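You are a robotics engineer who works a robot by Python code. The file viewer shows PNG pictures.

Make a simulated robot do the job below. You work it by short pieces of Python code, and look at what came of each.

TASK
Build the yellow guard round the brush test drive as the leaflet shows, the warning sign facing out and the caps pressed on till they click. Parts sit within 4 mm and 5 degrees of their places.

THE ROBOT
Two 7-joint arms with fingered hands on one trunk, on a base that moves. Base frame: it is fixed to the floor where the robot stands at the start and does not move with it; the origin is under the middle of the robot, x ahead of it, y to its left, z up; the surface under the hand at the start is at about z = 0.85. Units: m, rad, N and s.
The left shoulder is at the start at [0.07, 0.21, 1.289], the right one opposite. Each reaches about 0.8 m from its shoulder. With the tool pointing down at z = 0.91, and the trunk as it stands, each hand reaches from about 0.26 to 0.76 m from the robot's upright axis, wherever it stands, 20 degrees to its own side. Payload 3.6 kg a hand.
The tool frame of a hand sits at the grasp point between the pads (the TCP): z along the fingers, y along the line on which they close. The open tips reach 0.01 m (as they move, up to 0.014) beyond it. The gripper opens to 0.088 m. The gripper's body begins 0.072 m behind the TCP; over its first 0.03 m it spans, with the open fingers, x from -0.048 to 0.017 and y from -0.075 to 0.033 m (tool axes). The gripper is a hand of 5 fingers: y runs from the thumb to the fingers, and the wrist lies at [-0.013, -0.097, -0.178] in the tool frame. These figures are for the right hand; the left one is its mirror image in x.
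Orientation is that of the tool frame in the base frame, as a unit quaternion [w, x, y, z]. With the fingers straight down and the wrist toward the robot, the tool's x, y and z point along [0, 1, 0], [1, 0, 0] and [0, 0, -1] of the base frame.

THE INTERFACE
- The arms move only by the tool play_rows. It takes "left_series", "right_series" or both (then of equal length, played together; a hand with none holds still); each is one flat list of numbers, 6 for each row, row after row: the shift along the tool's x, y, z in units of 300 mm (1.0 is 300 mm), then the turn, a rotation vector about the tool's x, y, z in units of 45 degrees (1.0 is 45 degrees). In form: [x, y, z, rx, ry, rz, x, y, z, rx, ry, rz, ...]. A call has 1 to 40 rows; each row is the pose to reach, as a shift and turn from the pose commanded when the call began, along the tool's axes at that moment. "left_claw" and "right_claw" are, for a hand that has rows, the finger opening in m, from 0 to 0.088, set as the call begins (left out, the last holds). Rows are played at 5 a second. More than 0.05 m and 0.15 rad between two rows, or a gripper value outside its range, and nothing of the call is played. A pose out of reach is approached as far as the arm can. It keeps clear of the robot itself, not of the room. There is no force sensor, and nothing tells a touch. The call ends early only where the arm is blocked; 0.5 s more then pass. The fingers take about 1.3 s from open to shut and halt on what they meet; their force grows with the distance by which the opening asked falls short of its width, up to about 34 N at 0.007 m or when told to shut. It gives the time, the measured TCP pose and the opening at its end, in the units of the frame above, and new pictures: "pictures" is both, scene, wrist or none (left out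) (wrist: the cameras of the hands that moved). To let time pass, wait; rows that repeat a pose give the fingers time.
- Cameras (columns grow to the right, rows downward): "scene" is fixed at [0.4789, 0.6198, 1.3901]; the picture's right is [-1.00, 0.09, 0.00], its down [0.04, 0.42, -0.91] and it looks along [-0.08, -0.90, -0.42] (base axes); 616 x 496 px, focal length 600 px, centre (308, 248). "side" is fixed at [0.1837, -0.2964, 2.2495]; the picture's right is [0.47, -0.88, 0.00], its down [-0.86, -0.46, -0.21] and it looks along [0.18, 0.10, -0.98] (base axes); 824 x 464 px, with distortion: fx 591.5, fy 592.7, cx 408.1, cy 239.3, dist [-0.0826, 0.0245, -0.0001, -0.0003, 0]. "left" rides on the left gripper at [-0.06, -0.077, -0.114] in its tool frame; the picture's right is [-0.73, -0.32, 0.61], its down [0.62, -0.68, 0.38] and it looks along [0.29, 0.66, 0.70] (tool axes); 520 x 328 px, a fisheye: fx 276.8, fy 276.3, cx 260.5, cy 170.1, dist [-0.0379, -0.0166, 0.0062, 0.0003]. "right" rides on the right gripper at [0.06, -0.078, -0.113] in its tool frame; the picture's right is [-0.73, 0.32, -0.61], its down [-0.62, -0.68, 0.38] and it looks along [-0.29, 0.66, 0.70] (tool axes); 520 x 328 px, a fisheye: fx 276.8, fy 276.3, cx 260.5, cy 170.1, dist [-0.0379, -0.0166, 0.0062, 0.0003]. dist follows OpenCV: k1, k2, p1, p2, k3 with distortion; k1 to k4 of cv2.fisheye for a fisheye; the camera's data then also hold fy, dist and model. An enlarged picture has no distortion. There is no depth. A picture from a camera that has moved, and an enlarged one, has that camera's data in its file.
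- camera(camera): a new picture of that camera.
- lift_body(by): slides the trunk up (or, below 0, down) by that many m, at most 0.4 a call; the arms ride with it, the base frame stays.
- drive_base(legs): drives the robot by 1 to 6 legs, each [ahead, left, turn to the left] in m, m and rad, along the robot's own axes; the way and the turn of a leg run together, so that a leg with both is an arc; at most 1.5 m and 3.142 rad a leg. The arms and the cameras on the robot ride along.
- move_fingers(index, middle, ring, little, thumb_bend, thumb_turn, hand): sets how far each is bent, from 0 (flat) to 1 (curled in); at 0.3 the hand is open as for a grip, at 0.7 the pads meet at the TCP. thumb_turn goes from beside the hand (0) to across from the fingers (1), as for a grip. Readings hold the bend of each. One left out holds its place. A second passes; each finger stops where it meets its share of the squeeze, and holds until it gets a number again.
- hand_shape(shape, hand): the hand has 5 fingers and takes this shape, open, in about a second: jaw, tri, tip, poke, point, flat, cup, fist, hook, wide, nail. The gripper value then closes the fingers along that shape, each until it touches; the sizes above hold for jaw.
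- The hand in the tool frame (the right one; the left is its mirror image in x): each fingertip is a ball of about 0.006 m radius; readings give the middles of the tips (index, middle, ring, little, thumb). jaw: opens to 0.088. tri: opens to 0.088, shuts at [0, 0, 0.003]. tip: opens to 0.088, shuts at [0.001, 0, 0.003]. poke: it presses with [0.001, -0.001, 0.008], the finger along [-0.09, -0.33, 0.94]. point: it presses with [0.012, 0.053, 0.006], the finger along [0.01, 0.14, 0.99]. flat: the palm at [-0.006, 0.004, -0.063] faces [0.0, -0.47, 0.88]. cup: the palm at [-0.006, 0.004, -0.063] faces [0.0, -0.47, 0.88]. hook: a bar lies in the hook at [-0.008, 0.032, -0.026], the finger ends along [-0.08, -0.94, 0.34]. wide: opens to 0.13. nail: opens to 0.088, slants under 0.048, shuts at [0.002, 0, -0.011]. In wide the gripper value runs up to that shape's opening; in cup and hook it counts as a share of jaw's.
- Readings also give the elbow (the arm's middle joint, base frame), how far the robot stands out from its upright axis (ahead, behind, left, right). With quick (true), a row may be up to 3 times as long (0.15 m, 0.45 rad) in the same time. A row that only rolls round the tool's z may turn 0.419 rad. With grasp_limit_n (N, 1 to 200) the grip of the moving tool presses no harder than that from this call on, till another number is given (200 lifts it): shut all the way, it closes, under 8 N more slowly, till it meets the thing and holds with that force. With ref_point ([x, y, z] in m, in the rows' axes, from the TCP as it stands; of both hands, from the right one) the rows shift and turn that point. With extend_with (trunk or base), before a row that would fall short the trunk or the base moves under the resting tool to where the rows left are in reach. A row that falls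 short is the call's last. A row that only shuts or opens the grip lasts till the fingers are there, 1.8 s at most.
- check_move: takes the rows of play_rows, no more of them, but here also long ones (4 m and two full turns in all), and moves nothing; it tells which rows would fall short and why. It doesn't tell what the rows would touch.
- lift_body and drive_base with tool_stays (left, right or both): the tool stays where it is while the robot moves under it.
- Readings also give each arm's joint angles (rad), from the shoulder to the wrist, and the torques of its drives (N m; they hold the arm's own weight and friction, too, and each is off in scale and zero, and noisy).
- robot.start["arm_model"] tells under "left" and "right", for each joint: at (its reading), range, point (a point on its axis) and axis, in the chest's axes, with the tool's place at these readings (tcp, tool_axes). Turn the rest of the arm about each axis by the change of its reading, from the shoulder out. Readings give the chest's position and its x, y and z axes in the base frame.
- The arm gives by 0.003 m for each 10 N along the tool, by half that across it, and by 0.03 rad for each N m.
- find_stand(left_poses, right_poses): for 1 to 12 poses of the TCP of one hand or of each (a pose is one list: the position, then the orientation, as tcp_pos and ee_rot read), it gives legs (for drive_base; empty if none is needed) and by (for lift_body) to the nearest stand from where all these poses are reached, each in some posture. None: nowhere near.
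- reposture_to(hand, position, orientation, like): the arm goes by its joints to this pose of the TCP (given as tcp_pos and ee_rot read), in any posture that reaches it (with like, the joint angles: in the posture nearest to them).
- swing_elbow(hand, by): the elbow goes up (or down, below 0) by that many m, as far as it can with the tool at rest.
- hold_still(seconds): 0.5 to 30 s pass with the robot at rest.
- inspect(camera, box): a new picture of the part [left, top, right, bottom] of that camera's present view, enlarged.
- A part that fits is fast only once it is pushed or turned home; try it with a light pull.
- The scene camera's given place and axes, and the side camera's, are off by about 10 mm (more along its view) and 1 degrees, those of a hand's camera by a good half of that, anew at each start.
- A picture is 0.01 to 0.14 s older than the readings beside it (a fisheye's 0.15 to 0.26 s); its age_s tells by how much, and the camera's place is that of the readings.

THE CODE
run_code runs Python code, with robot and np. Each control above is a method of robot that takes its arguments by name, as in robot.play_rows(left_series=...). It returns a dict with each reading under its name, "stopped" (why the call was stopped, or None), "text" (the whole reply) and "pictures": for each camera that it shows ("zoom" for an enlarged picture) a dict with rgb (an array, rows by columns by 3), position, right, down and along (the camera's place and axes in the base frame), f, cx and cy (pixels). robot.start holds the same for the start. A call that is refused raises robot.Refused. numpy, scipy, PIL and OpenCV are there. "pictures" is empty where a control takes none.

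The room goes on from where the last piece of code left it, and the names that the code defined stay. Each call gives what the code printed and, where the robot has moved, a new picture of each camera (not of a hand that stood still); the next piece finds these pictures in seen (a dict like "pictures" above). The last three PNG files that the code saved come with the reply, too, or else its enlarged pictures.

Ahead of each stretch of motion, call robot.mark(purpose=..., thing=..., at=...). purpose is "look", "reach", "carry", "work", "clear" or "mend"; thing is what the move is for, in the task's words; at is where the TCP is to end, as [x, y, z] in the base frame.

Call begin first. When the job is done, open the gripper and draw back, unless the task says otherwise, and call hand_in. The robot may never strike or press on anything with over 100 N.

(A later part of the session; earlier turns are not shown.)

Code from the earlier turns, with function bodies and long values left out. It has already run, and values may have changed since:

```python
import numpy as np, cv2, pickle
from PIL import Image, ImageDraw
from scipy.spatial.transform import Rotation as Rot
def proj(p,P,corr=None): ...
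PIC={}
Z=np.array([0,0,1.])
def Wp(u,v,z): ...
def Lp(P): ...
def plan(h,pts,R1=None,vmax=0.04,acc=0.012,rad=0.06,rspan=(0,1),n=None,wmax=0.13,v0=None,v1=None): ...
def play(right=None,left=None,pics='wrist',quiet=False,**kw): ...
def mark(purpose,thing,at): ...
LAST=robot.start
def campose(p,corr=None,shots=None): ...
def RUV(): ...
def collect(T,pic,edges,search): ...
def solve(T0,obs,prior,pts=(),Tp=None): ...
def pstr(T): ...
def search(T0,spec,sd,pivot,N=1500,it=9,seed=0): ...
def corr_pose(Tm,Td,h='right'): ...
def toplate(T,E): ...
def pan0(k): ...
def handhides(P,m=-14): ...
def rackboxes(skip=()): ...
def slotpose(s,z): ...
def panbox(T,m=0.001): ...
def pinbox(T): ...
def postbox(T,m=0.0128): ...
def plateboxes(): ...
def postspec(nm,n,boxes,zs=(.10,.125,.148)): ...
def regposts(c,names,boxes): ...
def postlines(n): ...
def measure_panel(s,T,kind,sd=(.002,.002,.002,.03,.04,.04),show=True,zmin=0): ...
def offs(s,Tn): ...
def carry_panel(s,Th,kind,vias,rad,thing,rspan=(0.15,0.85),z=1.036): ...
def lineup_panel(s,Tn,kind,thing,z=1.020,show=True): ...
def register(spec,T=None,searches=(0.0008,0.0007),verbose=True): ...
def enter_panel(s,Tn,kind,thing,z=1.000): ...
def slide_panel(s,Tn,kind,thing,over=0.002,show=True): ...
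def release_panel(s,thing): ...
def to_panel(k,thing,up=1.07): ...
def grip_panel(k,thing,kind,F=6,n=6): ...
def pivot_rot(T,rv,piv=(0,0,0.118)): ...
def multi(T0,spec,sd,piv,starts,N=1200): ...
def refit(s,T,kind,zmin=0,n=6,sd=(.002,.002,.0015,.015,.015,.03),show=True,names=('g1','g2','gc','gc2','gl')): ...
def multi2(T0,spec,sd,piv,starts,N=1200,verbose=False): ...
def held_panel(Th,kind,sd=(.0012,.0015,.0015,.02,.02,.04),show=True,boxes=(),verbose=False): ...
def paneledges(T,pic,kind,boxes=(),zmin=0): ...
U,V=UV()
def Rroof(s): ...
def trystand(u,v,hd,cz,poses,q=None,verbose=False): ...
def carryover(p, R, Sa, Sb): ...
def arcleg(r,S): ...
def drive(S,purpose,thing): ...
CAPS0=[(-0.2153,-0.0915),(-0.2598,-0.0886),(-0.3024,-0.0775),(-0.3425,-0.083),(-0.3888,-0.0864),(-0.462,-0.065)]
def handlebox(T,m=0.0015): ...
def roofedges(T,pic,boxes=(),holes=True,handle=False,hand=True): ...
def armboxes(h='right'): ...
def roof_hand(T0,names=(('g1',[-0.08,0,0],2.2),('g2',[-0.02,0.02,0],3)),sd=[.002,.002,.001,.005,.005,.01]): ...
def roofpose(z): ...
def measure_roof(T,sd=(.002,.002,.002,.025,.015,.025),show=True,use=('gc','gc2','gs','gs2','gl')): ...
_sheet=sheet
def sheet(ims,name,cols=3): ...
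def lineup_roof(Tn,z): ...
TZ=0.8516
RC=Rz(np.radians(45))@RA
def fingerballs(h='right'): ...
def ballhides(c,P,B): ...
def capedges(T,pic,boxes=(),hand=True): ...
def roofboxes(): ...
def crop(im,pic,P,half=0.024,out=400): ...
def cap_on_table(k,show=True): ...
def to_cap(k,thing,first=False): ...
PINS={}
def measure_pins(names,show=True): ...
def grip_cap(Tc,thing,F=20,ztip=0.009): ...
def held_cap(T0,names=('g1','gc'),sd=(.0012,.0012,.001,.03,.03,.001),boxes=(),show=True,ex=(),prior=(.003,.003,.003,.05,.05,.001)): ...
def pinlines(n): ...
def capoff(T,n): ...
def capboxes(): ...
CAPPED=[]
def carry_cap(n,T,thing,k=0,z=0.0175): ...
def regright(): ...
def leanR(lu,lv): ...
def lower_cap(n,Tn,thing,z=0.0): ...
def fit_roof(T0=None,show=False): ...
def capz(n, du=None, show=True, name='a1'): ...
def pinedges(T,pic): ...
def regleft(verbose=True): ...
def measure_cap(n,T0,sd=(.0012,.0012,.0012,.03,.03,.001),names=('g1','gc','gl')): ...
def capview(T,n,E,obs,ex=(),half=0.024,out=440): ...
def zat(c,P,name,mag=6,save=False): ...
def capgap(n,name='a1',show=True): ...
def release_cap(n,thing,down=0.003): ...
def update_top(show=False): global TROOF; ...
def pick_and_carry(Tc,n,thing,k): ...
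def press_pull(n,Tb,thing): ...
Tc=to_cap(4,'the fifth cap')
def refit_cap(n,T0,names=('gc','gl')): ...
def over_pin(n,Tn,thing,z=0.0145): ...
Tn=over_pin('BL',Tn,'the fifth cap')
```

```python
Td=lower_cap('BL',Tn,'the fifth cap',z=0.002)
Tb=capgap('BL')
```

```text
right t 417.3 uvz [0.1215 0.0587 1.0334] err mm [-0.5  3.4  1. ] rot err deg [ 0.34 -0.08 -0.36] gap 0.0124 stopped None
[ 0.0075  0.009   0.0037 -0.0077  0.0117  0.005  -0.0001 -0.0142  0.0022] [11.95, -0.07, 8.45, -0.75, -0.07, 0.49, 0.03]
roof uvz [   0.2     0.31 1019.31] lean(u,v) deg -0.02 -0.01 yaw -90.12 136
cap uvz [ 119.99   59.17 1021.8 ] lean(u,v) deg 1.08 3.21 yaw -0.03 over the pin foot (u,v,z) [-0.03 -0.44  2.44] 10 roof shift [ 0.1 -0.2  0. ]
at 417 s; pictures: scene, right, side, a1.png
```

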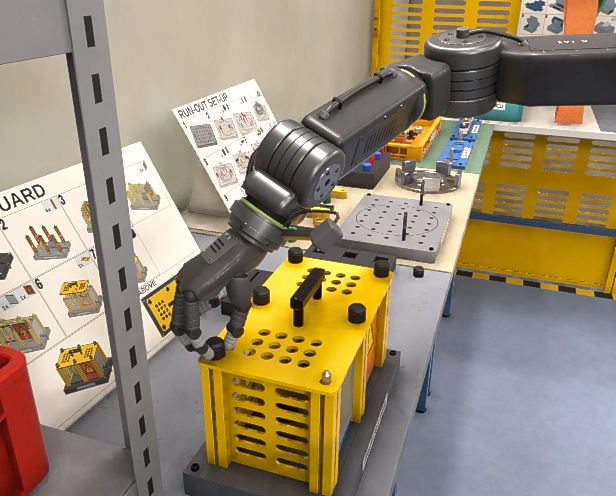

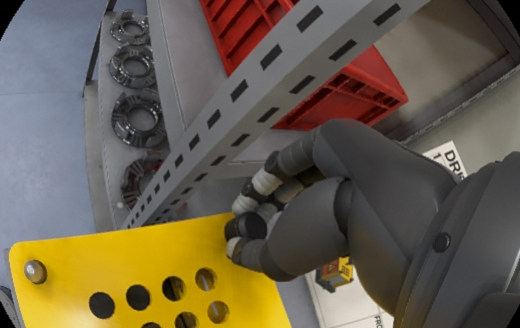

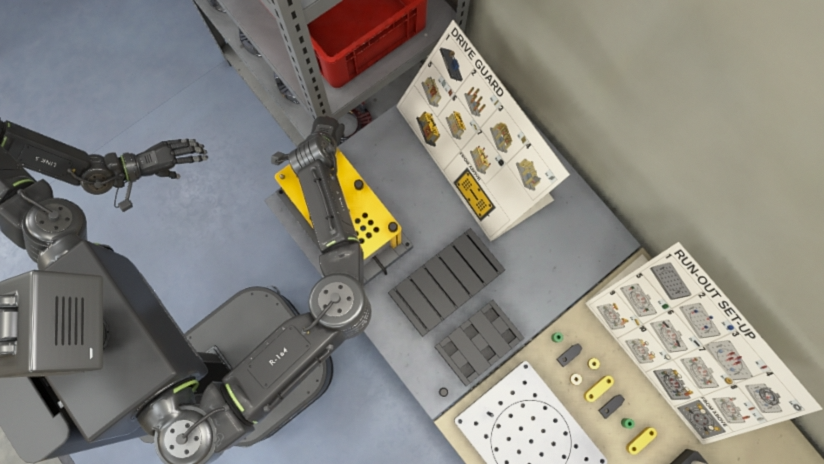

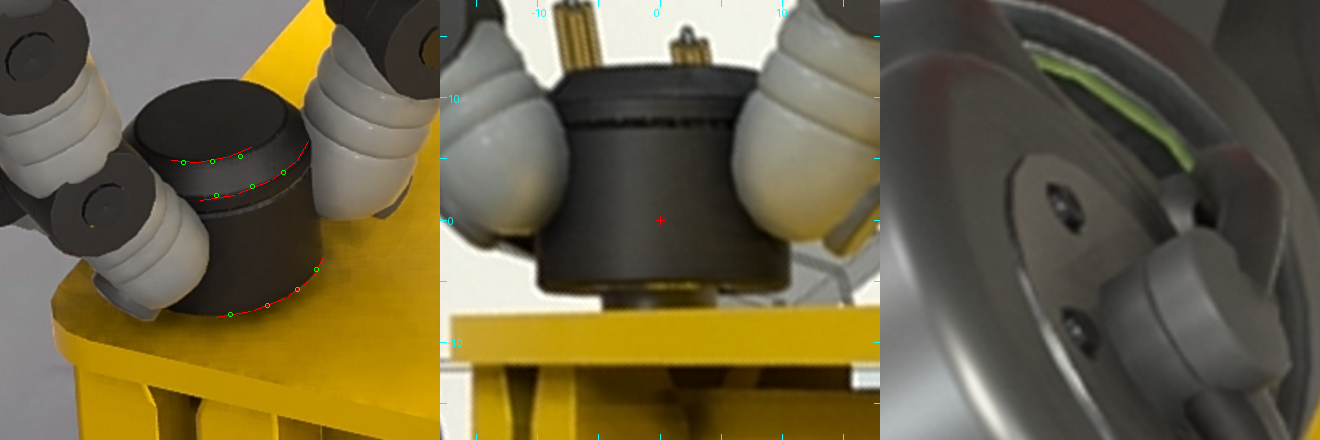

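```python
import inspect as _i
Tb=press_pull('BL',Tb,'the fifth cap')
```

```text
right t 418.4 uvz [0.1215 0.0588 1.0304] err mm [-0.6  3.5  6.8] rot err deg [ 0.07  0.11 -0.37] gap 0.0101 stopped None
[ 0.0095  0.0076  0.0037 -0.0071  0.0115  0.0025 -0.0004 -0.0129  0.0012] [6.32, 0.17, 1.69, -0.69, 0.43, -1.04, -0.06]
roof uvz [   0.18    0.04 1019.33] lean(u,v) deg 0.01 0.00 yaw -90.13 134
cap uvz [ 120.01   59.55 1019.95] lean(u,v) deg -0.90 0.56 yaw 0.00 over the pin foot (u,v,z) [0.01 0.2  0.64] 8 roof shift [ 0.1 -0.5 -0. ]
right t 420.3 uvz [0.1211 0.0596 1.033 ] err mm [-0.9  4.3 -1.8] rot err deg [ 0.24 -0.21 -0.36] gap 0.0111 stopped None
[ 0.0074  0.0094  0.0042 -0.007   0.0117  0.004   0.0007 -0.0156  0.0029] [14.15, -0.12, 11.23, -0.87, -0.16, 1.18, 0.11]
roof uvz [   0.61    0.1  1019.73] lean(u,v) deg -0.20 -0.06 yaw -89.99 138
cap uvz [ 120.53   58.98 1022.01] lean(u,v) deg 1.43 1.12 yaw -0.01 over the pin foot (u,v,z) [-0.04 -0.16  1.8 ] 11 roof shift [ 0.6 -0.7  0.9]
at 420 s; pictures: scene, side, a2.png, a1.png
```

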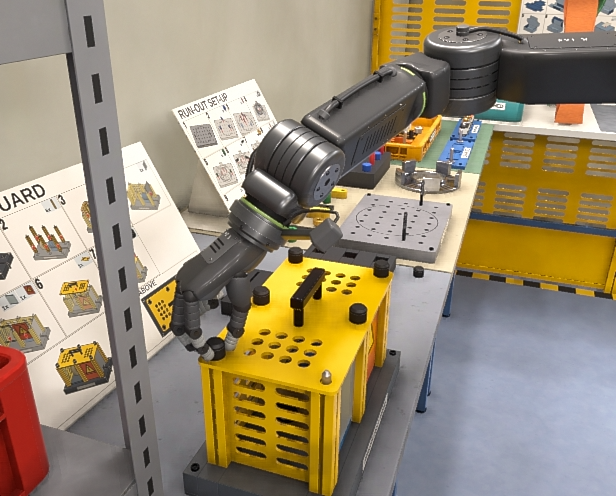

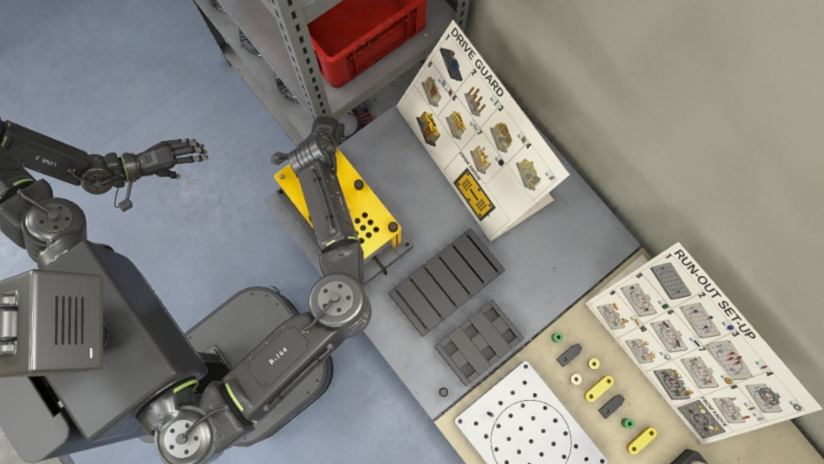

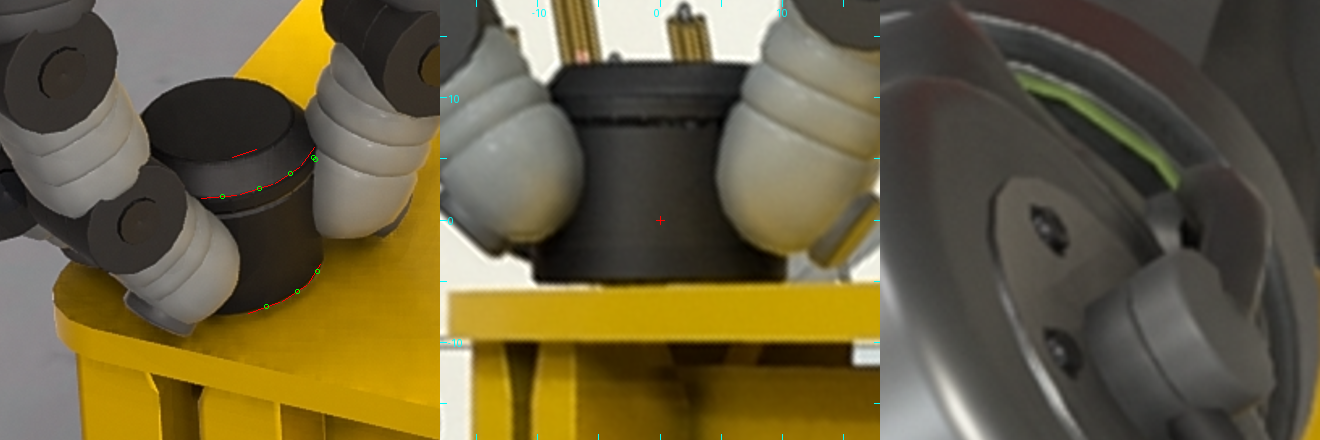

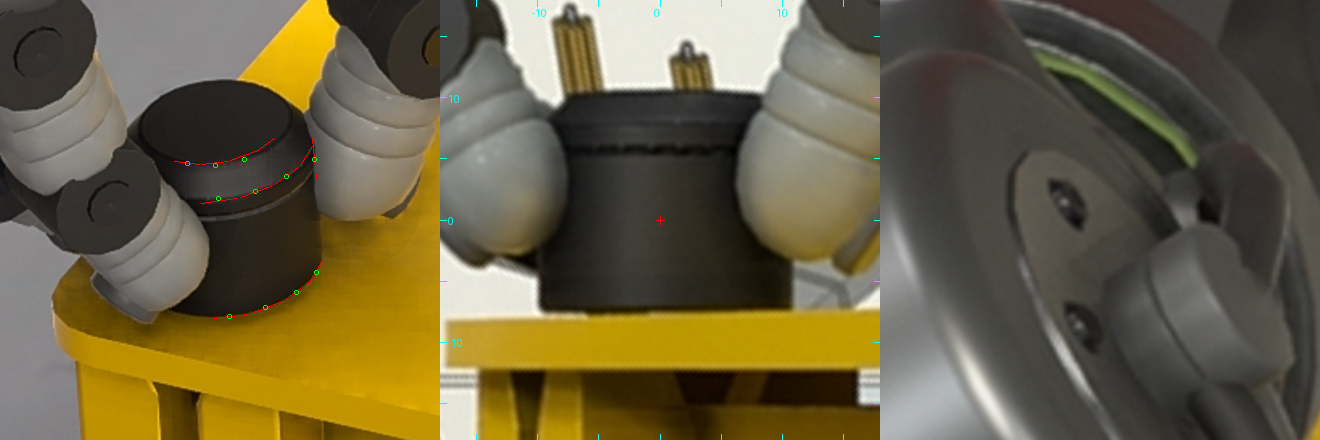

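```python
release_cap('BL','the fifth cap',down=0.0025)
T=capgap('BL','a2')
import dis
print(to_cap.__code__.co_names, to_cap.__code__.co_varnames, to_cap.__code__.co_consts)
P=Wp(-0.462,-0.065,0.86)
zat('side',P,'c6s',6); zat('scene',P,'c6c',6)
from PIL import Image
print(type(PIC['c6s']), PIC['c6s'].keys() if isinstance(PIC['c6s'],dict) else '')
_sheet([Image.fromarray(PIC['c6s']['rgb']),Image.fromarray(PIC['c6c']['rgb'])],'a1',2)
```

```text
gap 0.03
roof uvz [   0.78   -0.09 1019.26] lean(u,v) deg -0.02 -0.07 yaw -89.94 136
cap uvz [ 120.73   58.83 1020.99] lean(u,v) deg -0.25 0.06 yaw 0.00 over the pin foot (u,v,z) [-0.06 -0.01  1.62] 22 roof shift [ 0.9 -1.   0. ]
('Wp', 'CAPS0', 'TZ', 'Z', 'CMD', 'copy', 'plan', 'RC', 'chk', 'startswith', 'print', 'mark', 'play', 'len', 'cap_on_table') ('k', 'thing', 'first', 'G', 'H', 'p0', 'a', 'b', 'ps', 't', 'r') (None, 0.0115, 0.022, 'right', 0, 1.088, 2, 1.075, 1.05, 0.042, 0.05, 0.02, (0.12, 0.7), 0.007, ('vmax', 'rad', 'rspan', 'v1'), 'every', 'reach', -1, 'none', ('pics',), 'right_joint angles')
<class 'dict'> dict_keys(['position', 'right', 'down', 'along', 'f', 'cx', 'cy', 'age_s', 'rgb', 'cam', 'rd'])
at 423 s; pictures: scene, right, side, a2.png, a1.png
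```

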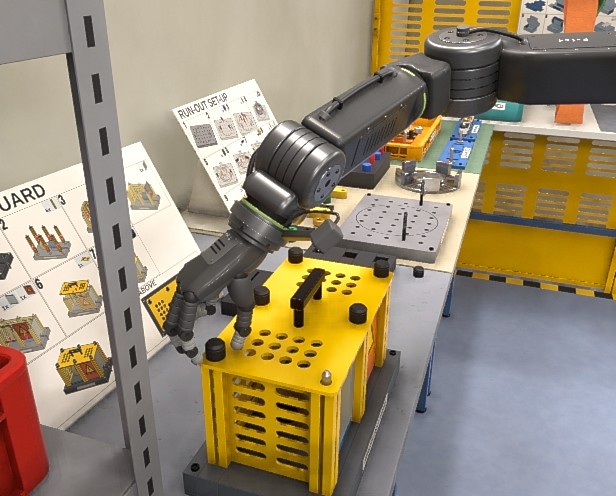

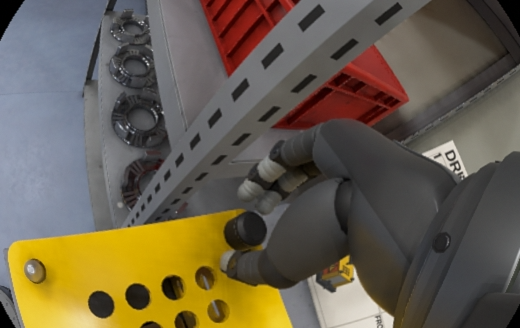

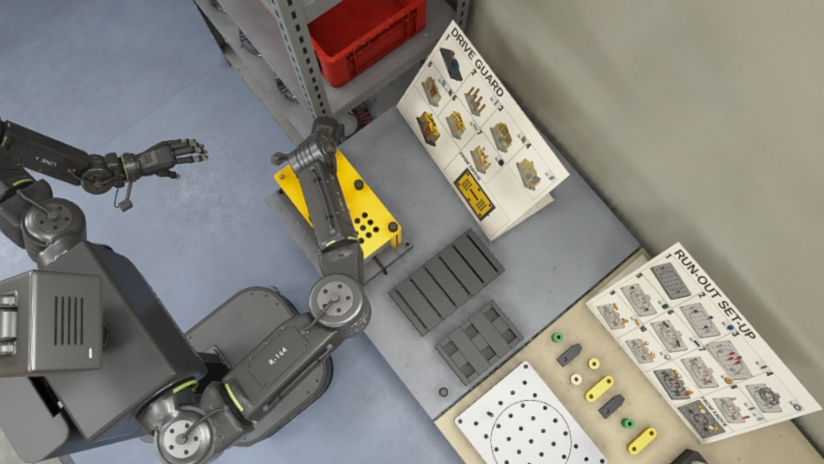

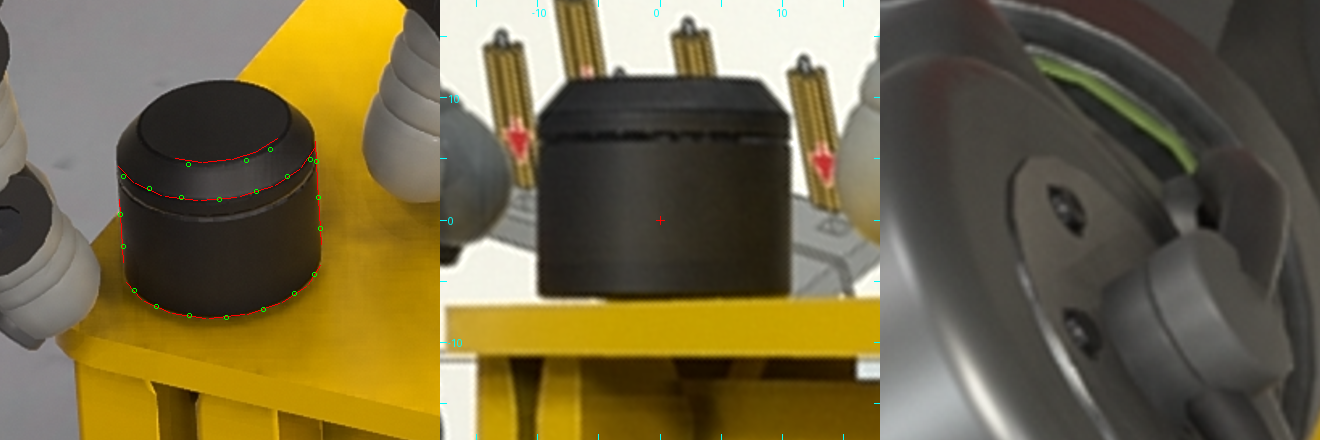

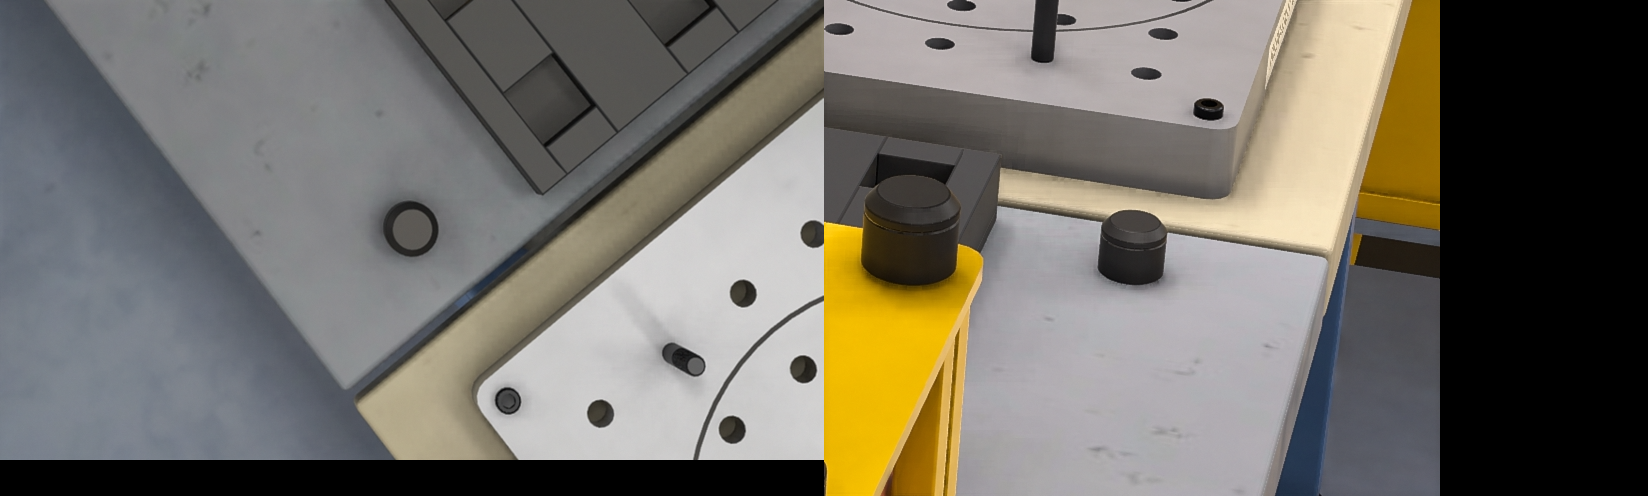

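```python
print(np.round(LAST['right_fingertips'],4))
R=RC
print('RC in plate frame', np.round(np.array([[R[:,i]@a for a in (U,V,Z)] for i in range(3)]),3))
def ray(pic,px):
    d=np.array(pic['along'])+np.array(pic['right'])*(px[0]-pic['cx'])/pic['f']+np.array(pic['down'])*(px[1]-pic['cy'])/pic['f']
    return np.array(pic['position']),d/np.linalg.norm(d)
def tri2(a,b):
    A=sum(np.eye(3)-np.outer(d,d) for o,d in(a,b)); bb=sum((np.eye(3)-np.outer(d,d))@o for o,d in(a,b)); P=np.linalg.solve(A,bb)
    return P,[np.linalg.norm(np.cross(P-o,d)) for o,d in(a,b)]
s,c=PIC['c6s'],PIC['c6c']
for nm,ps_,pc_ in [('cap top',(411,229),(1133-824,222)),('rack corner',(543,193),(1000-824,154)),('plate screw',(508,401),(1209-824,105))]:
    P,e=tri2(ray(s,ps_),ray(c,pc_)); print(nm,np.round(Lp(P),4),np.round(e,4))
def onz(r,z):
    o,d=r; return o+d*(z-o[2])/d[2]
for px in[(543,193),(387,0),(780,0),(475,395),(684,358)]:
    print(px,np.round(Lp(onz(ray(s,px),0.885)),4))
G=Wp(*CAPS0[5],TZ+0.0115)
for t in LAST['right_fingertips']: print(np.round(Lp(G+RC@np.array(t)),4))
```

```text
[[ 0.0079  0.0224  0.0037]
 [-0.0067  0.0223  0.0048]
 [-0.0206 -0.0045 -0.0471]
 [-0.0306 -0.0064 -0.0518]
 [-0.0007 -0.0228  0.0032]]
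RC in plate frame [[ 0.707 -0.707  0.   ]
 [ 0.707  0.707  0.   ]
 [ 0.     0.    -1.   ]]
cap top [-0.4692 -0.0688  0.8612] [0.0016 0.0016]
rack corner [-0.4901 -0.0201  0.8687] [0.0011 0.0011]
plate screw [-0.5418 -0.0809  0.873 ] [0.0006 0.0006]
(543, 193) [-0.4888 -0.0221  0.885 ]
(387, 0) [-0.3942 -0.0235  0.885 ]
(780, 0) [-0.4895  0.0976  0.885 ]
(475, 395) [-0.5308 -0.0902  0.885 ]
(684, 358) [-0.5699 -0.0186  0.885 ]
[-0.4406 -0.0547  0.8594]
[-0.451  -0.0445  0.8583]
[-0.4797 -0.0536  0.9102]
[-0.4882 -0.0479  0.9149]
[-0.4786 -0.0806  0.8599]
at 423 s; pictures: none, as the robot has not moved
```

```python
print(s['cx'],s['cy'],s['f'],c['cx'],c['cy'],c['f'],s['rgb'].shape,c['rgb'].shape)
print(np.round(Lp(onz(ray(s,(411,229)),TZ+0.0177)),4), np.round(Lp(onz(ray(c,(1133-824,222)),TZ+0.0177)),4))
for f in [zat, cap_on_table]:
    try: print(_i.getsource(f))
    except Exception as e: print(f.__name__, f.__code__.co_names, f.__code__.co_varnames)
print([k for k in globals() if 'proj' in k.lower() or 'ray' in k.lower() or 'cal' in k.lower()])
```

```text
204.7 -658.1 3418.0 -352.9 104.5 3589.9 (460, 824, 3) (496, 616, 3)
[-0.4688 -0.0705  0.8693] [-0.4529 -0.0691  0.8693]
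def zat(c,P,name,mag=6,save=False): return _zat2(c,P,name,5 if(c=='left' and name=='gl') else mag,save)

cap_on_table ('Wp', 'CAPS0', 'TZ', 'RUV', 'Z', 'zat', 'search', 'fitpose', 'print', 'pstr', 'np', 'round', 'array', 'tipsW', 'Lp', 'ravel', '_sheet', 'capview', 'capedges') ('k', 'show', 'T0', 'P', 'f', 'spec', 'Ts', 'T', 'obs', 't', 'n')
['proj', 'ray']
at 423 s; pictures: none, as the robot has not moved
```

```python
import types
def names(co):
    out=set(co.co_names)
    for k in co.co_consts:
        if isinstance(k,types.CodeType): out|=names(k)
    return out
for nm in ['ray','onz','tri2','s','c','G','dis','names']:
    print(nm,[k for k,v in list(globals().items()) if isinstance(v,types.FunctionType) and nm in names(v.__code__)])
ks=list(globals().keys()); print(ks.index('proj'),ks.index('ray'),ks.index('onz'),ks.index('tri2'),len(ks))
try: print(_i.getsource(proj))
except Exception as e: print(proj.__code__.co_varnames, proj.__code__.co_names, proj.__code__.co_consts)
print(PIC['c6s']['rd'],PIC['c6c']['rd'])
```

```text
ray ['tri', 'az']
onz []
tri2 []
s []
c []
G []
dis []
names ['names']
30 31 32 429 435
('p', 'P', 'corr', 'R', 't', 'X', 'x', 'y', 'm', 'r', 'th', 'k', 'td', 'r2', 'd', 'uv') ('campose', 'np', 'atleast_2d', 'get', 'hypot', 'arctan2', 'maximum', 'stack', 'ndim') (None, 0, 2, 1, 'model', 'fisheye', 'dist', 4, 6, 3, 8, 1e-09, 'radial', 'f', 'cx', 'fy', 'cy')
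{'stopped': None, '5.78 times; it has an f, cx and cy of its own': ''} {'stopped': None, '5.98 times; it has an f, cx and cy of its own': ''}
at 423 s; pictures: none, as the robot has not moved
```

```python
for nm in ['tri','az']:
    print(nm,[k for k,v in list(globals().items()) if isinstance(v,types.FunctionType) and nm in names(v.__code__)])
from scipy.optimize import least_squares
def ray(p,uv,corr=True):
    R_,t_=campose(p,corr); d=R_@np.array([(uv[0]-p['cx'])/p['f'],(uv[1]-p['cy'])/p.get('fy',p['f']),1.0]); return np.array(t_),d/np.linalg.norm(d)
def onplane(p,px,z,x0):
    r_=least_squares(lambda x: np.ravel(proj(p,Wp(x[0],x[1],z)))-np.array(px),x0); return r_.x
print(np.round(onplane(s,(411,229),TZ+0.0177,CAPS0[5]),4), np.round(onplane(c,(309,222),TZ+0.0177,CAPS0[5]),4))
print(np.round(Lp(onz(ray(s,(411,229)),TZ+0.0177)),4))
```

```text
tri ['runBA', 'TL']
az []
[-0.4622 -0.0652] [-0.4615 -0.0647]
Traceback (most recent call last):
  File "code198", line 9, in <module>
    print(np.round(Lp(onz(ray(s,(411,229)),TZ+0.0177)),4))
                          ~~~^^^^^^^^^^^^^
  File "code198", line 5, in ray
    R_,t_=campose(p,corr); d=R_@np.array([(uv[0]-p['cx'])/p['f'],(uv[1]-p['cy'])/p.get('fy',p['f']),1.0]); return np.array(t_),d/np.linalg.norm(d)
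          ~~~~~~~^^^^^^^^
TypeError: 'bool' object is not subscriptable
at 423 s; pictures: none, as the robot has not moved
```

```python
Tc=to_cap(5,'the sixth cap')
```

```text
right t 428.8 uvz [-0.4615 -0.066   0.8835] err mm [ 0.5 -1.  -1.6] rot err deg [ 0.09  0.13 -0.38] gap 0.03 stopped None
23 [1.241, 1.375, -1.946, 1.485, 2.442, -0.487, -1.354]
  fit n 30 med 1.32 out 4 sd mm [0.16 0.05 0.26] deg [0.13 0.11 0.11]
cap by hand camera uvz [-461.87  -65.08  851.86] lean(u,v) deg 0.08 0.03 yaw -0.00
tips in cap frame (u,v,z) [ 21.8   9.4  28.   11.3  19.6  26.8 -16.1 -16.7  28.4]
at 429 s; pictures: scene, right, side, a1.png
```

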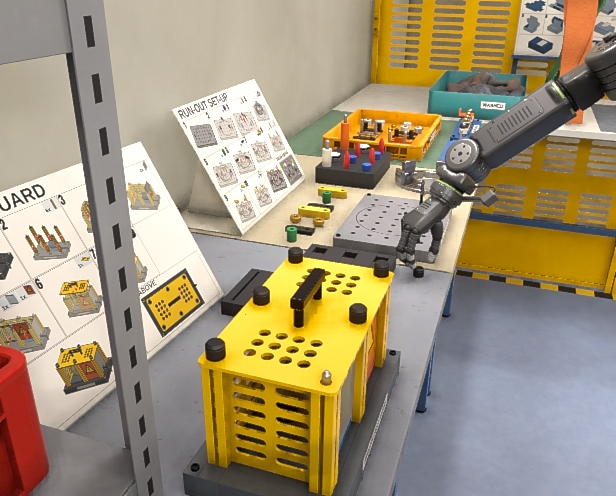

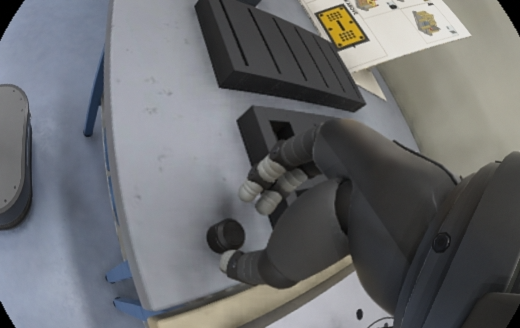

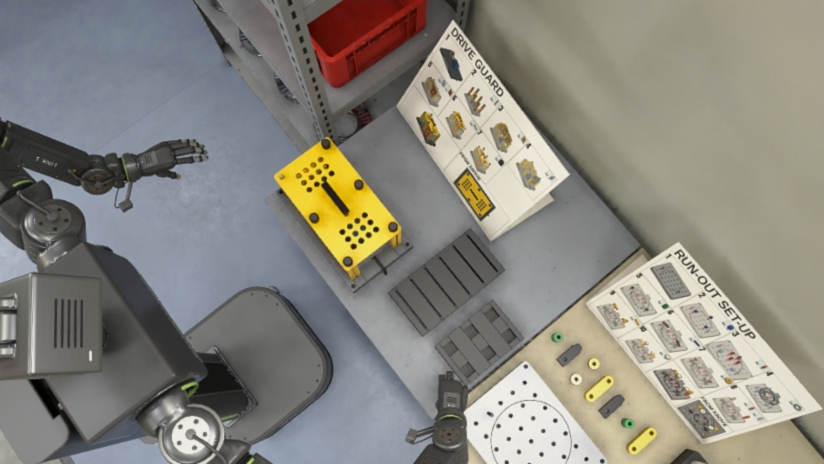

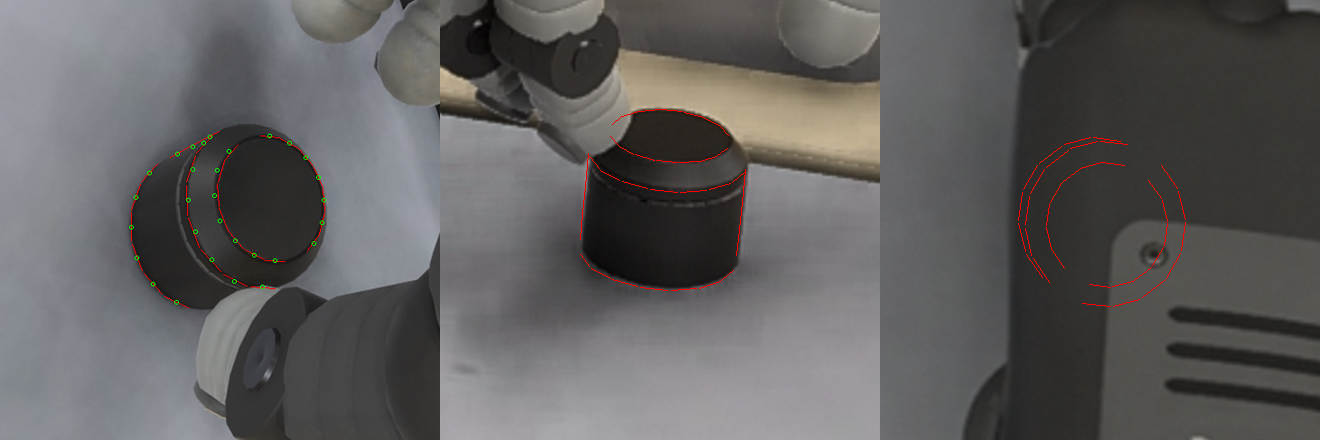

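```python
update_top()
Tn=pick_and_carry(Tc,'FL','the sixth cap',3)
```

```text
roof uvz [   0.73   -0.06 1019.15] lean(u,v) deg -0.04 -0.09 yaw -90.00 340
FL [ 119.9  -60.1 1019. ] 9; 
right t 430.2 uvz [-0.4617 -0.0641  0.8676] err mm [1.1 0.4 0.5] rot err deg [ 0.09  0.13 -0.38] gap 0.03 stopped None
right t 431.8 uvz [-0.4619 -0.0641  0.8673] err mm [0.9 0.4 0.2] rot err deg [ 0.09  0.13 -0.38] gap 0.0144 stopped None
[ 0.0055  0.0125  0.003  -0.0078  0.0124  0.003  -0.0001 -0.0146  0.0021]
  fit n 36 med 1.13 out 4 sd mm [0.11 0.09 0.08] deg [0.41 0.51 0.06]
cap uvz [-464.01  -64.44  852.88] lean(u,v) deg 3.58 -2.77 yaw 0.09
tips in cap frame (u,v,z) [ 14.8   5.4  11.4   5.3  14.6  11.4  -8.2 -10.   12.3]
right t 438.2 uvz [ 0.1212 -0.0583  1.0514] err mm [-0.6  2.7  0.1] rot err deg [ 0.11  0.02 -0.38] gap 0.0144 stopped None
24 [ 0.0066  0.0096  0.0032 -0.0067  0.0126  0.0023  0.0005 -0.0146  0.0017] [10.5, 0.25, 9.22, -0.7, -0.23, 0.49, -0.02]
  reg left 70 of 72 mm [ 0.3 -0.1 -2. ] deg [-0.18 -0.2  -0.2 ] med 0.3
  reg right 10 of 10 mm [-0.   0.4  0.2] deg [-0.03 -0.13  0.06] med 0.64
  fit n 24 med 2.68 out 10 sd mm [0.12 0.11 0.1 ] deg [0.36 0.49 0.06]
cap uvz [ 121.68  -55.85 1037.72] lean(u,v) deg -1.22 -2.56 yaw -0.02
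tips in cap frame (u,v,z) [ 11.   -0.3  10.5   3.6  11.2  11.4 -10.4 -13.2  12. ]
  cap bottom minus pin foot (u,v,z) mm [ 1.75  4.21 18.72]  top [ 1.38  3.42 36.4 ]
at 438 s; pictures: scene, right, side, a3.png, a1.png
```

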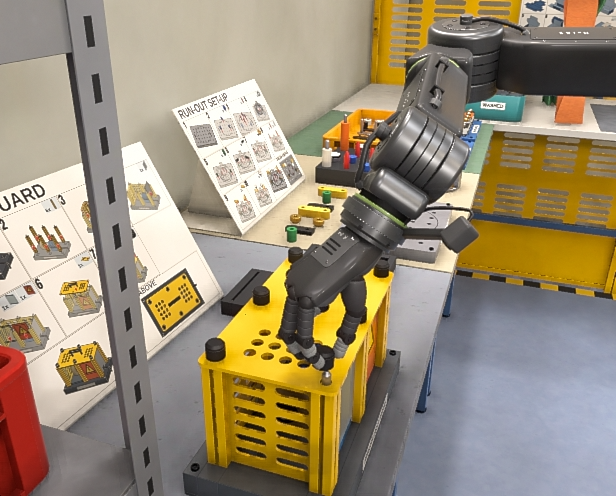

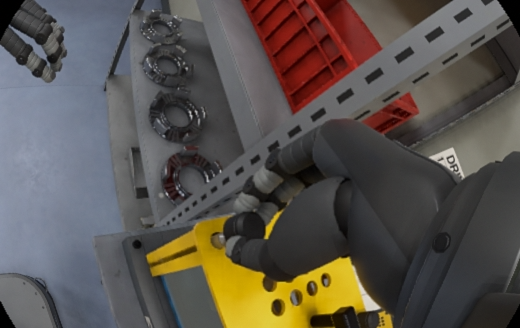

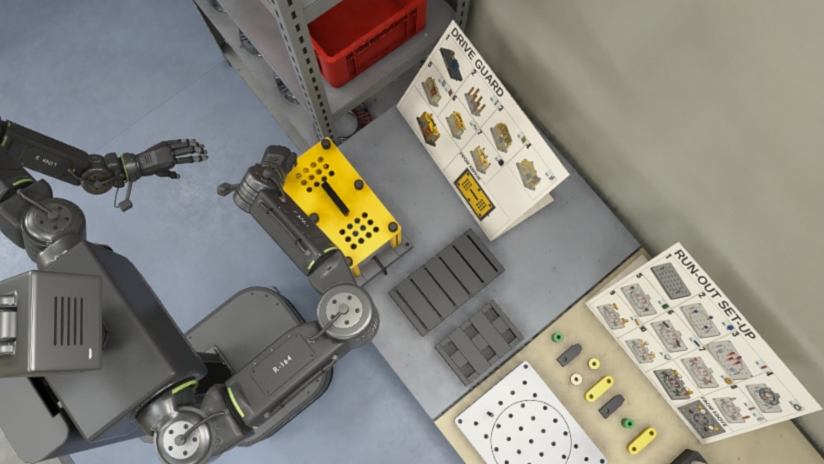

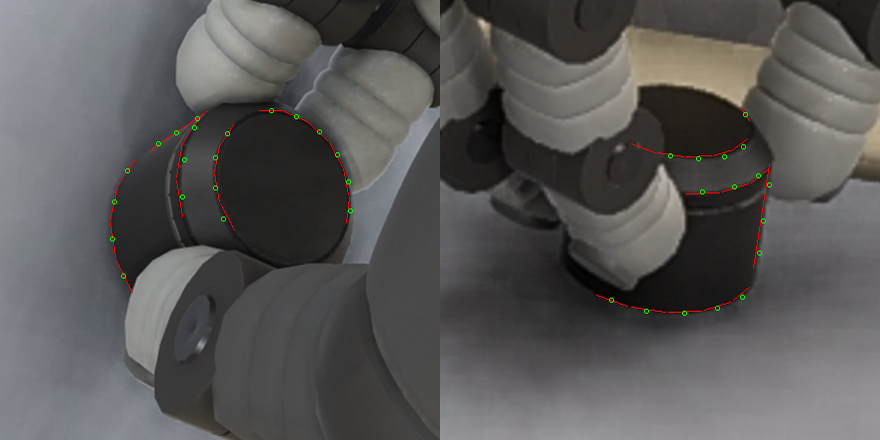

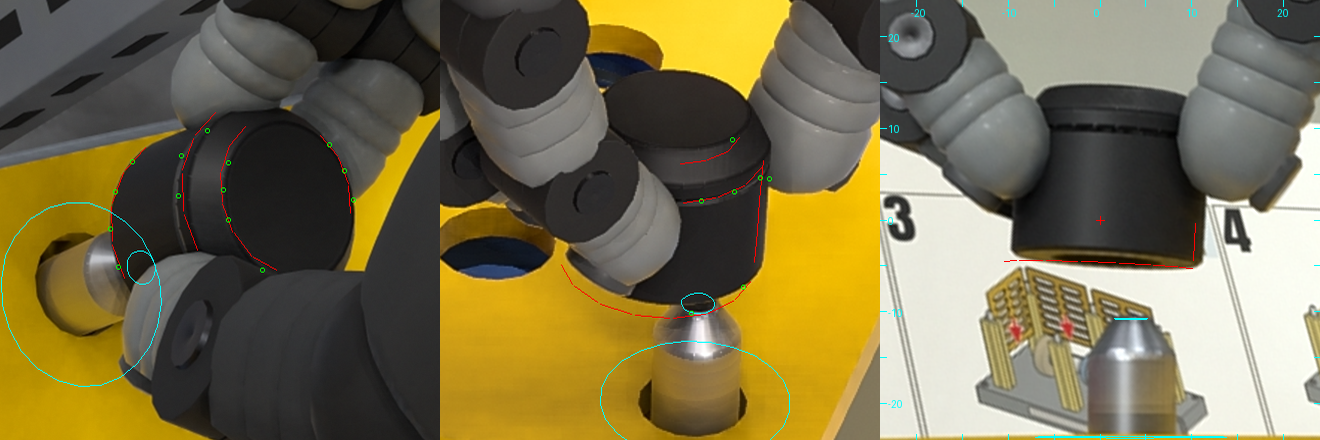

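```python
Tn2=refit_cap('FL',(Tn[0]+0.001*V,leanR(1,-3)))
Image.open('a1.png').save('a2.png')
Tn3=refit_cap('FL',Tn2,names=('g1','gc','gl'))
```

```text
cap uvz [ 120.44  -55.63 1038.06] lean(u,v) deg 0.02 -6.46 yaw 0.04 19
  cap bottom minus pin foot (u,v,z) mm [ 0.51  4.43 19.06]  top [ 0.52  2.44 36.65]
cap uvz [ 121.6   -55.89 1039.04] lean(u,v) deg 2.41 -12.38 yaw 0.32 34
  cap bottom minus pin foot (u,v,z) mm [ 1.67  4.17 20.04]  top [ 2.42  0.35 37.3 ]
at 438 s; pictures: a2.png, a1.png
```

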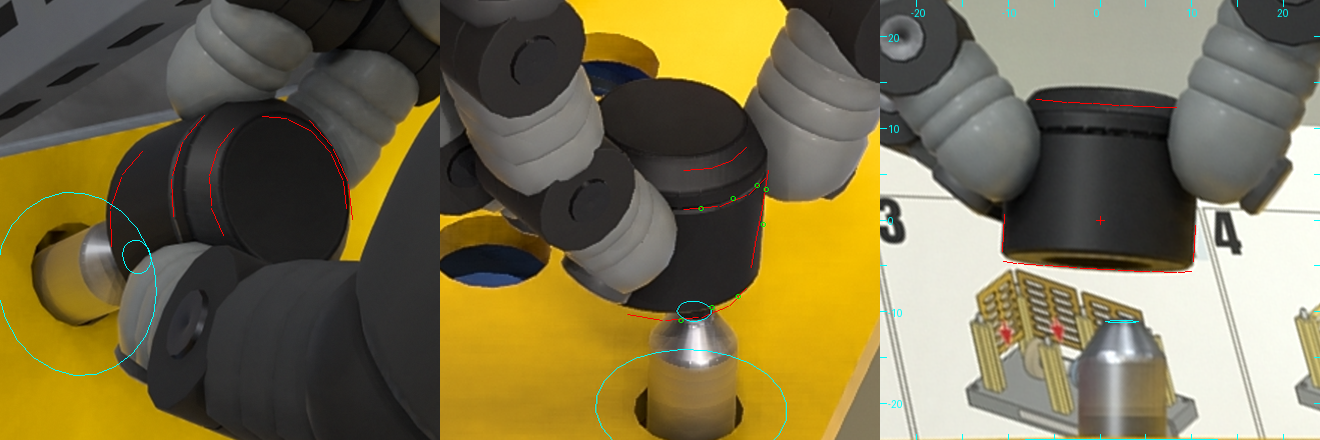

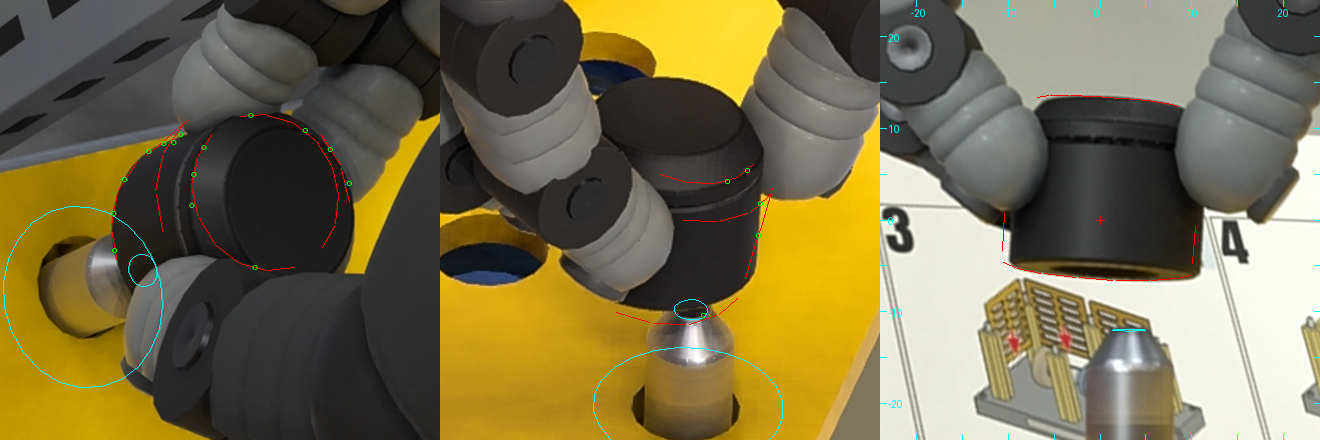

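```python
n='FL'
pb=roofboxes()+[b for b,m in zip(capboxes(),CAPPED) if m!=n]
def ff(T,m):
    E=capedges(T,m,pb)
    return E if m!='gl' else [e for e in capedges(T,m,pb,hand=False) if max(e[0][2],e[1][2])<0.0051 or min(e[0][2],e[1][2])>0.017]
spec=[(m,ff) for m in('g1','gc','gl')]; res=[]
for lu,lv in[(-8,8),(-5,5),(-3,3),(-6,2),(-2,6),(0,2),(-4,0)]:
    for seed in(0,1):
        T0=(PINS[n]+0.001*U+0.0035*V+0.019*Z,leanR(lu,lv))
        Ts=search(T0,spec,[.0012,.0012,.0008,.02,.02,.001],[0,0,0.009],N=900,seed=seed)
        for sr in(0.0008,0.0006,0.0005):
            obs=[o for m,ed in spec for o in collect(Ts,m,ed(Ts,m),sr)]; Ts,r,_=solve(Ts,obs,[.003,.003,.003,.05,.05,.001])
        sc=np.sum(1/(1+(r/1.5)**2)); res.append((sc,Ts,obs)); print(lu,lv,round(sc,1),len(obs),pstr(Ts))
res.sort(key=lambda x:-x[0]); _,Tn4,obs=res[0]; capoff(Tn4,n)
_sheet([capview(Tn4,m,ff(Tn4,m),obs,pinlines(n)) for m in('g1','gc','gl')],'a1',3)
```

```text
-8 8 8.2 16 uvz [ 120.71  -55.89 1036.38] lean(u,v) deg -5.05 3.63 yaw 0.07
-8 8 8.5 17 uvz [ 120.72  -55.88 1036.42] lean(u,v) deg -4.80 3.63 yaw 0.05
-5 5 13.7 23 uvz [ 120.46  -55.71 1037.36] lean(u,v) deg 0.59 -2.22 yaw -0.08
-5 5 13.7 23 uvz [ 120.45  -55.7  1037.36] lean(u,v) deg 0.61 -2.24 yaw -0.04
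-3 3 10.7 27 uvz [ 120.79  -56.14 1037.67] lean(u,v) deg -0.38 -1.74 yaw -0.10
-3 3 17.8 30 uvz [ 121.53  -56.96 1038.92] lean(u,v) deg -3.74 -0.44 yaw -0.18
-6 2 12.9 23 uvz [ 120.93  -56.42 1037.3 ] lean(u,v) deg -2.42 -2.70 yaw -0.18
-6 2 9.9 18 uvz [ 121.3   -56.64 1037.29] lean(u,v) deg -6.48 -1.33 yaw -0.21
-2 6 13.7 23 uvz [ 120.45  -55.7  1037.36] lean(u,v) deg 0.61 -2.24 yaw -0.03
-2 6 13.7 23 uvz [ 120.45  -55.7  1037.37] lean(u,v) deg 0.60 -2.25 yaw -0.08
0 2 11.0 25 uvz [ 120.69  -55.91 1037.6 ] lean(u,v) deg 0.24 -2.20 yaw -0.09
0 2 13.6 23 uvz [ 120.45  -55.7  1037.37] lean(u,v) deg 0.61 -2.27 yaw -0.02
-4 0 13.5 25 uvz [ 120.76  -56.16 1037.63] lean(u,v) deg -1.83 -4.02 yaw -0.21
-4 0 13.5 25 uvz [ 120.76  -56.16 1037.62] lean(u,v) deg -1.83 -4.01 yaw -0.19
  cap bottom minus pin foot (u,v,z) mm [ 1.61  3.11 19.92]  top [ 0.45  2.97 37.59]
at 438 s; pictures: a1.png
```

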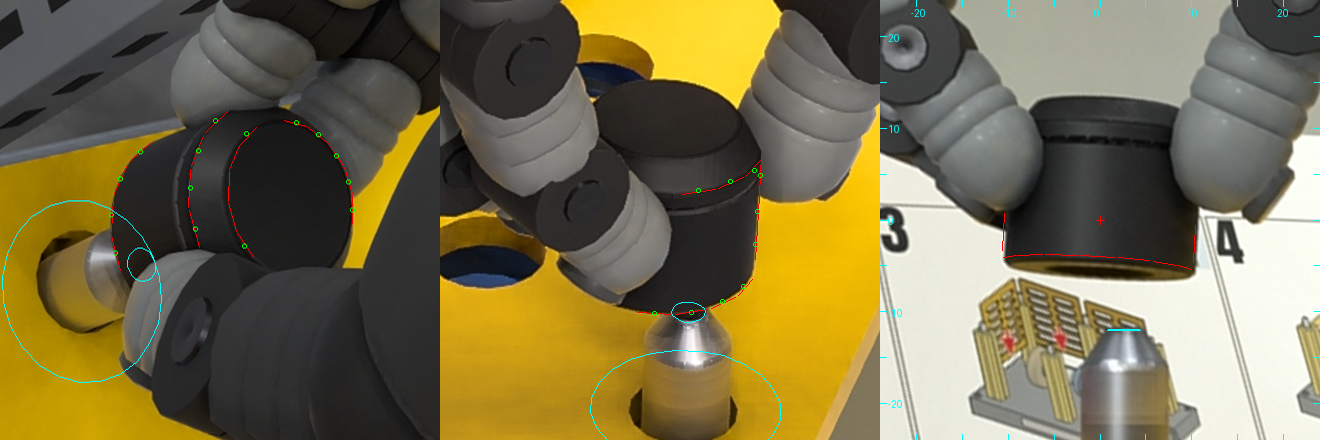

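```python
Tn=(PINS['FL']+0.0008*U+0.0033*V+0.0194*Z,leanR(-3.3,-0.5))
Tn=over_pin('FL',Tn,'the sixth cap')
```

```text
right t 439.5 uvz [ 0.1212 -0.0612  1.0476] err mm [-0.5  3.   1.2] rot err deg [-0.12 -0.01 -0.28] gap 0.0131 stopped None
[ 0.0066  0.0096  0.0032 -0.0064  0.0134  0.0035 -0.0004 -0.0136  0.0023]
  reg left 69 of 72 mm [ 0.3 -0.2 -2.1] deg [-0.18 -0.21 -0.19] med 0.31
  reg right 7 of 7 mm [-0.   0.3  0.1] deg [-0.04 -0.12  0.12] med 0.25
  fit n 25 med 1.1 out 7 sd mm [0.09 0.12 0.07] deg [0.49 0.39 0.06]
cap uvz [ 119.75  -57.98 1033.41] lean(u,v) deg 2.17 -5.06 yaw 0.10
tips in cap frame (u,v,z) [ 12.7  -1.   10.3   6.2  10.8  10.3  -8.5 -12.6  12.5]
  cap bottom minus pin foot (u,v,z) mm [-0.18  2.08 14.41]  top [ 0.49  0.52 32.02]
at 440 s; pictures: scene, right, side, a1.png
```

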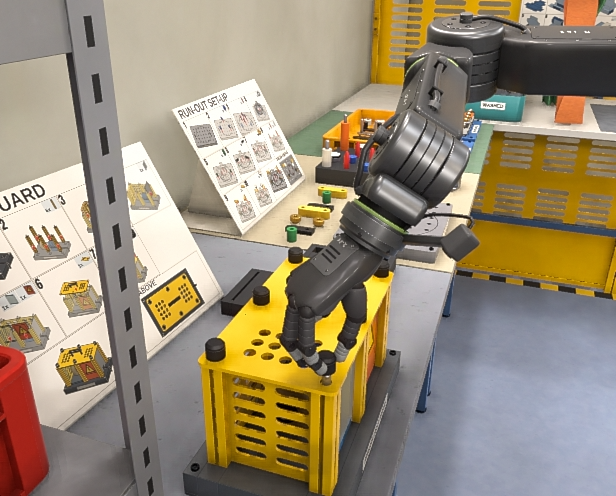

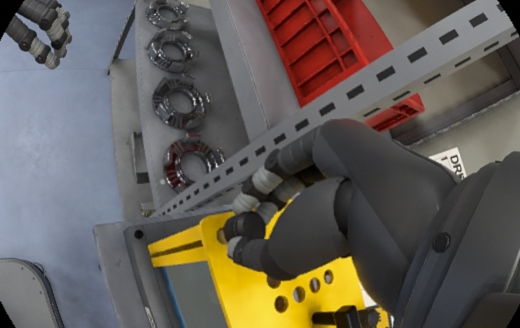

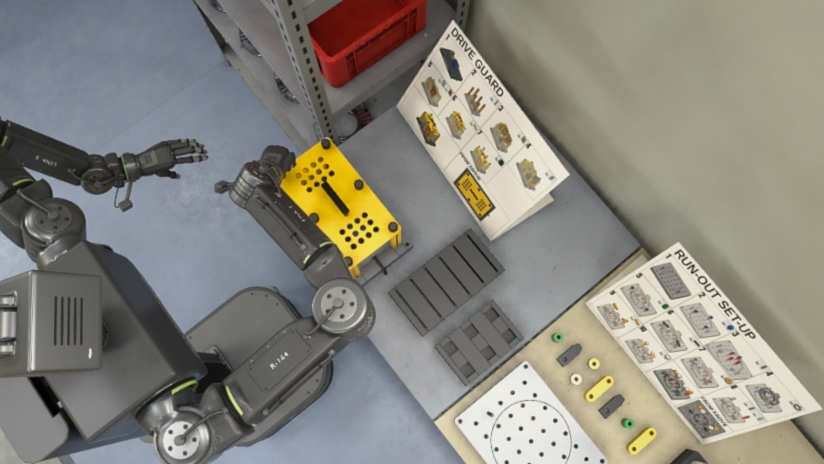

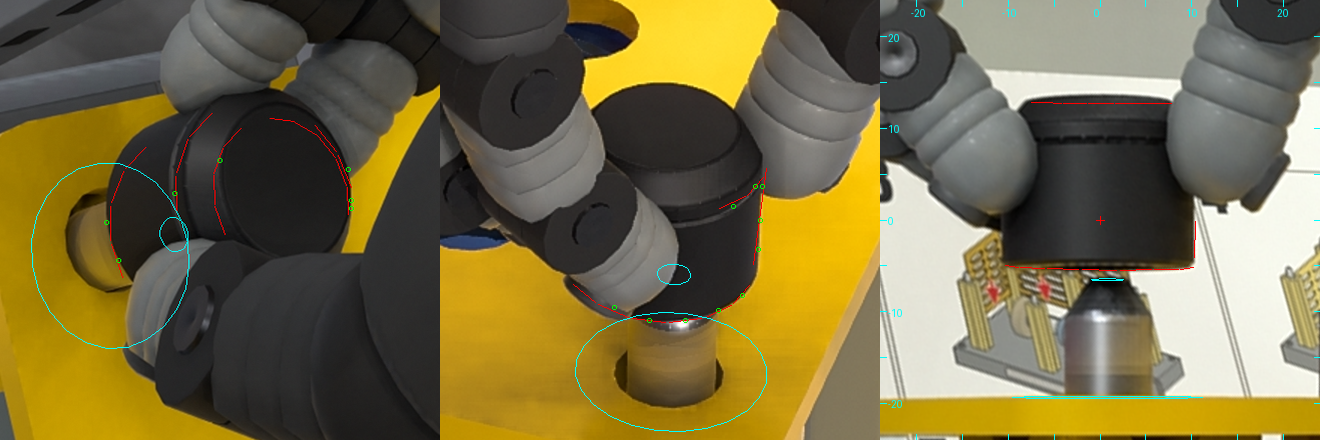

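```python
Tn=(PINS['FL']+0.0002*U+0.0011*V+0.0144*Z,leanR(0,-0.5))
Td=lower_cap('FL',Tn,'the sixth cap',z=0.002); Tb=capgap('FL')
```

```text
right t 441.4 uvz [ 0.1222 -0.0625  1.0348] err mm [0.7 2.7 0.8] rot err deg [ 0.25  0.27 -0.47] gap 0.0141 stopped None
[ 0.0066  0.0096  0.0032 -0.0064  0.0134  0.0035 -0.0002 -0.0137  0.0009] [10.47, -0.45, 9.39, -0.1, -0.16, 0.34, 0.02]
roof uvz [   0.62    0.02 1019.64] lean(u,v) deg 0.26 0.06 yaw -90.03 163
cap uvz [ 119.84  -60.35 1020.82] lean(u,v) deg -0.13 1.97 yaw 0.00 over the pin foot (u,v,z) [-0.   -0.42  1.65] 6 roof shift [-0.1  0.1  0. ]
at 441 s; pictures: scene, right, side, a1.png
```

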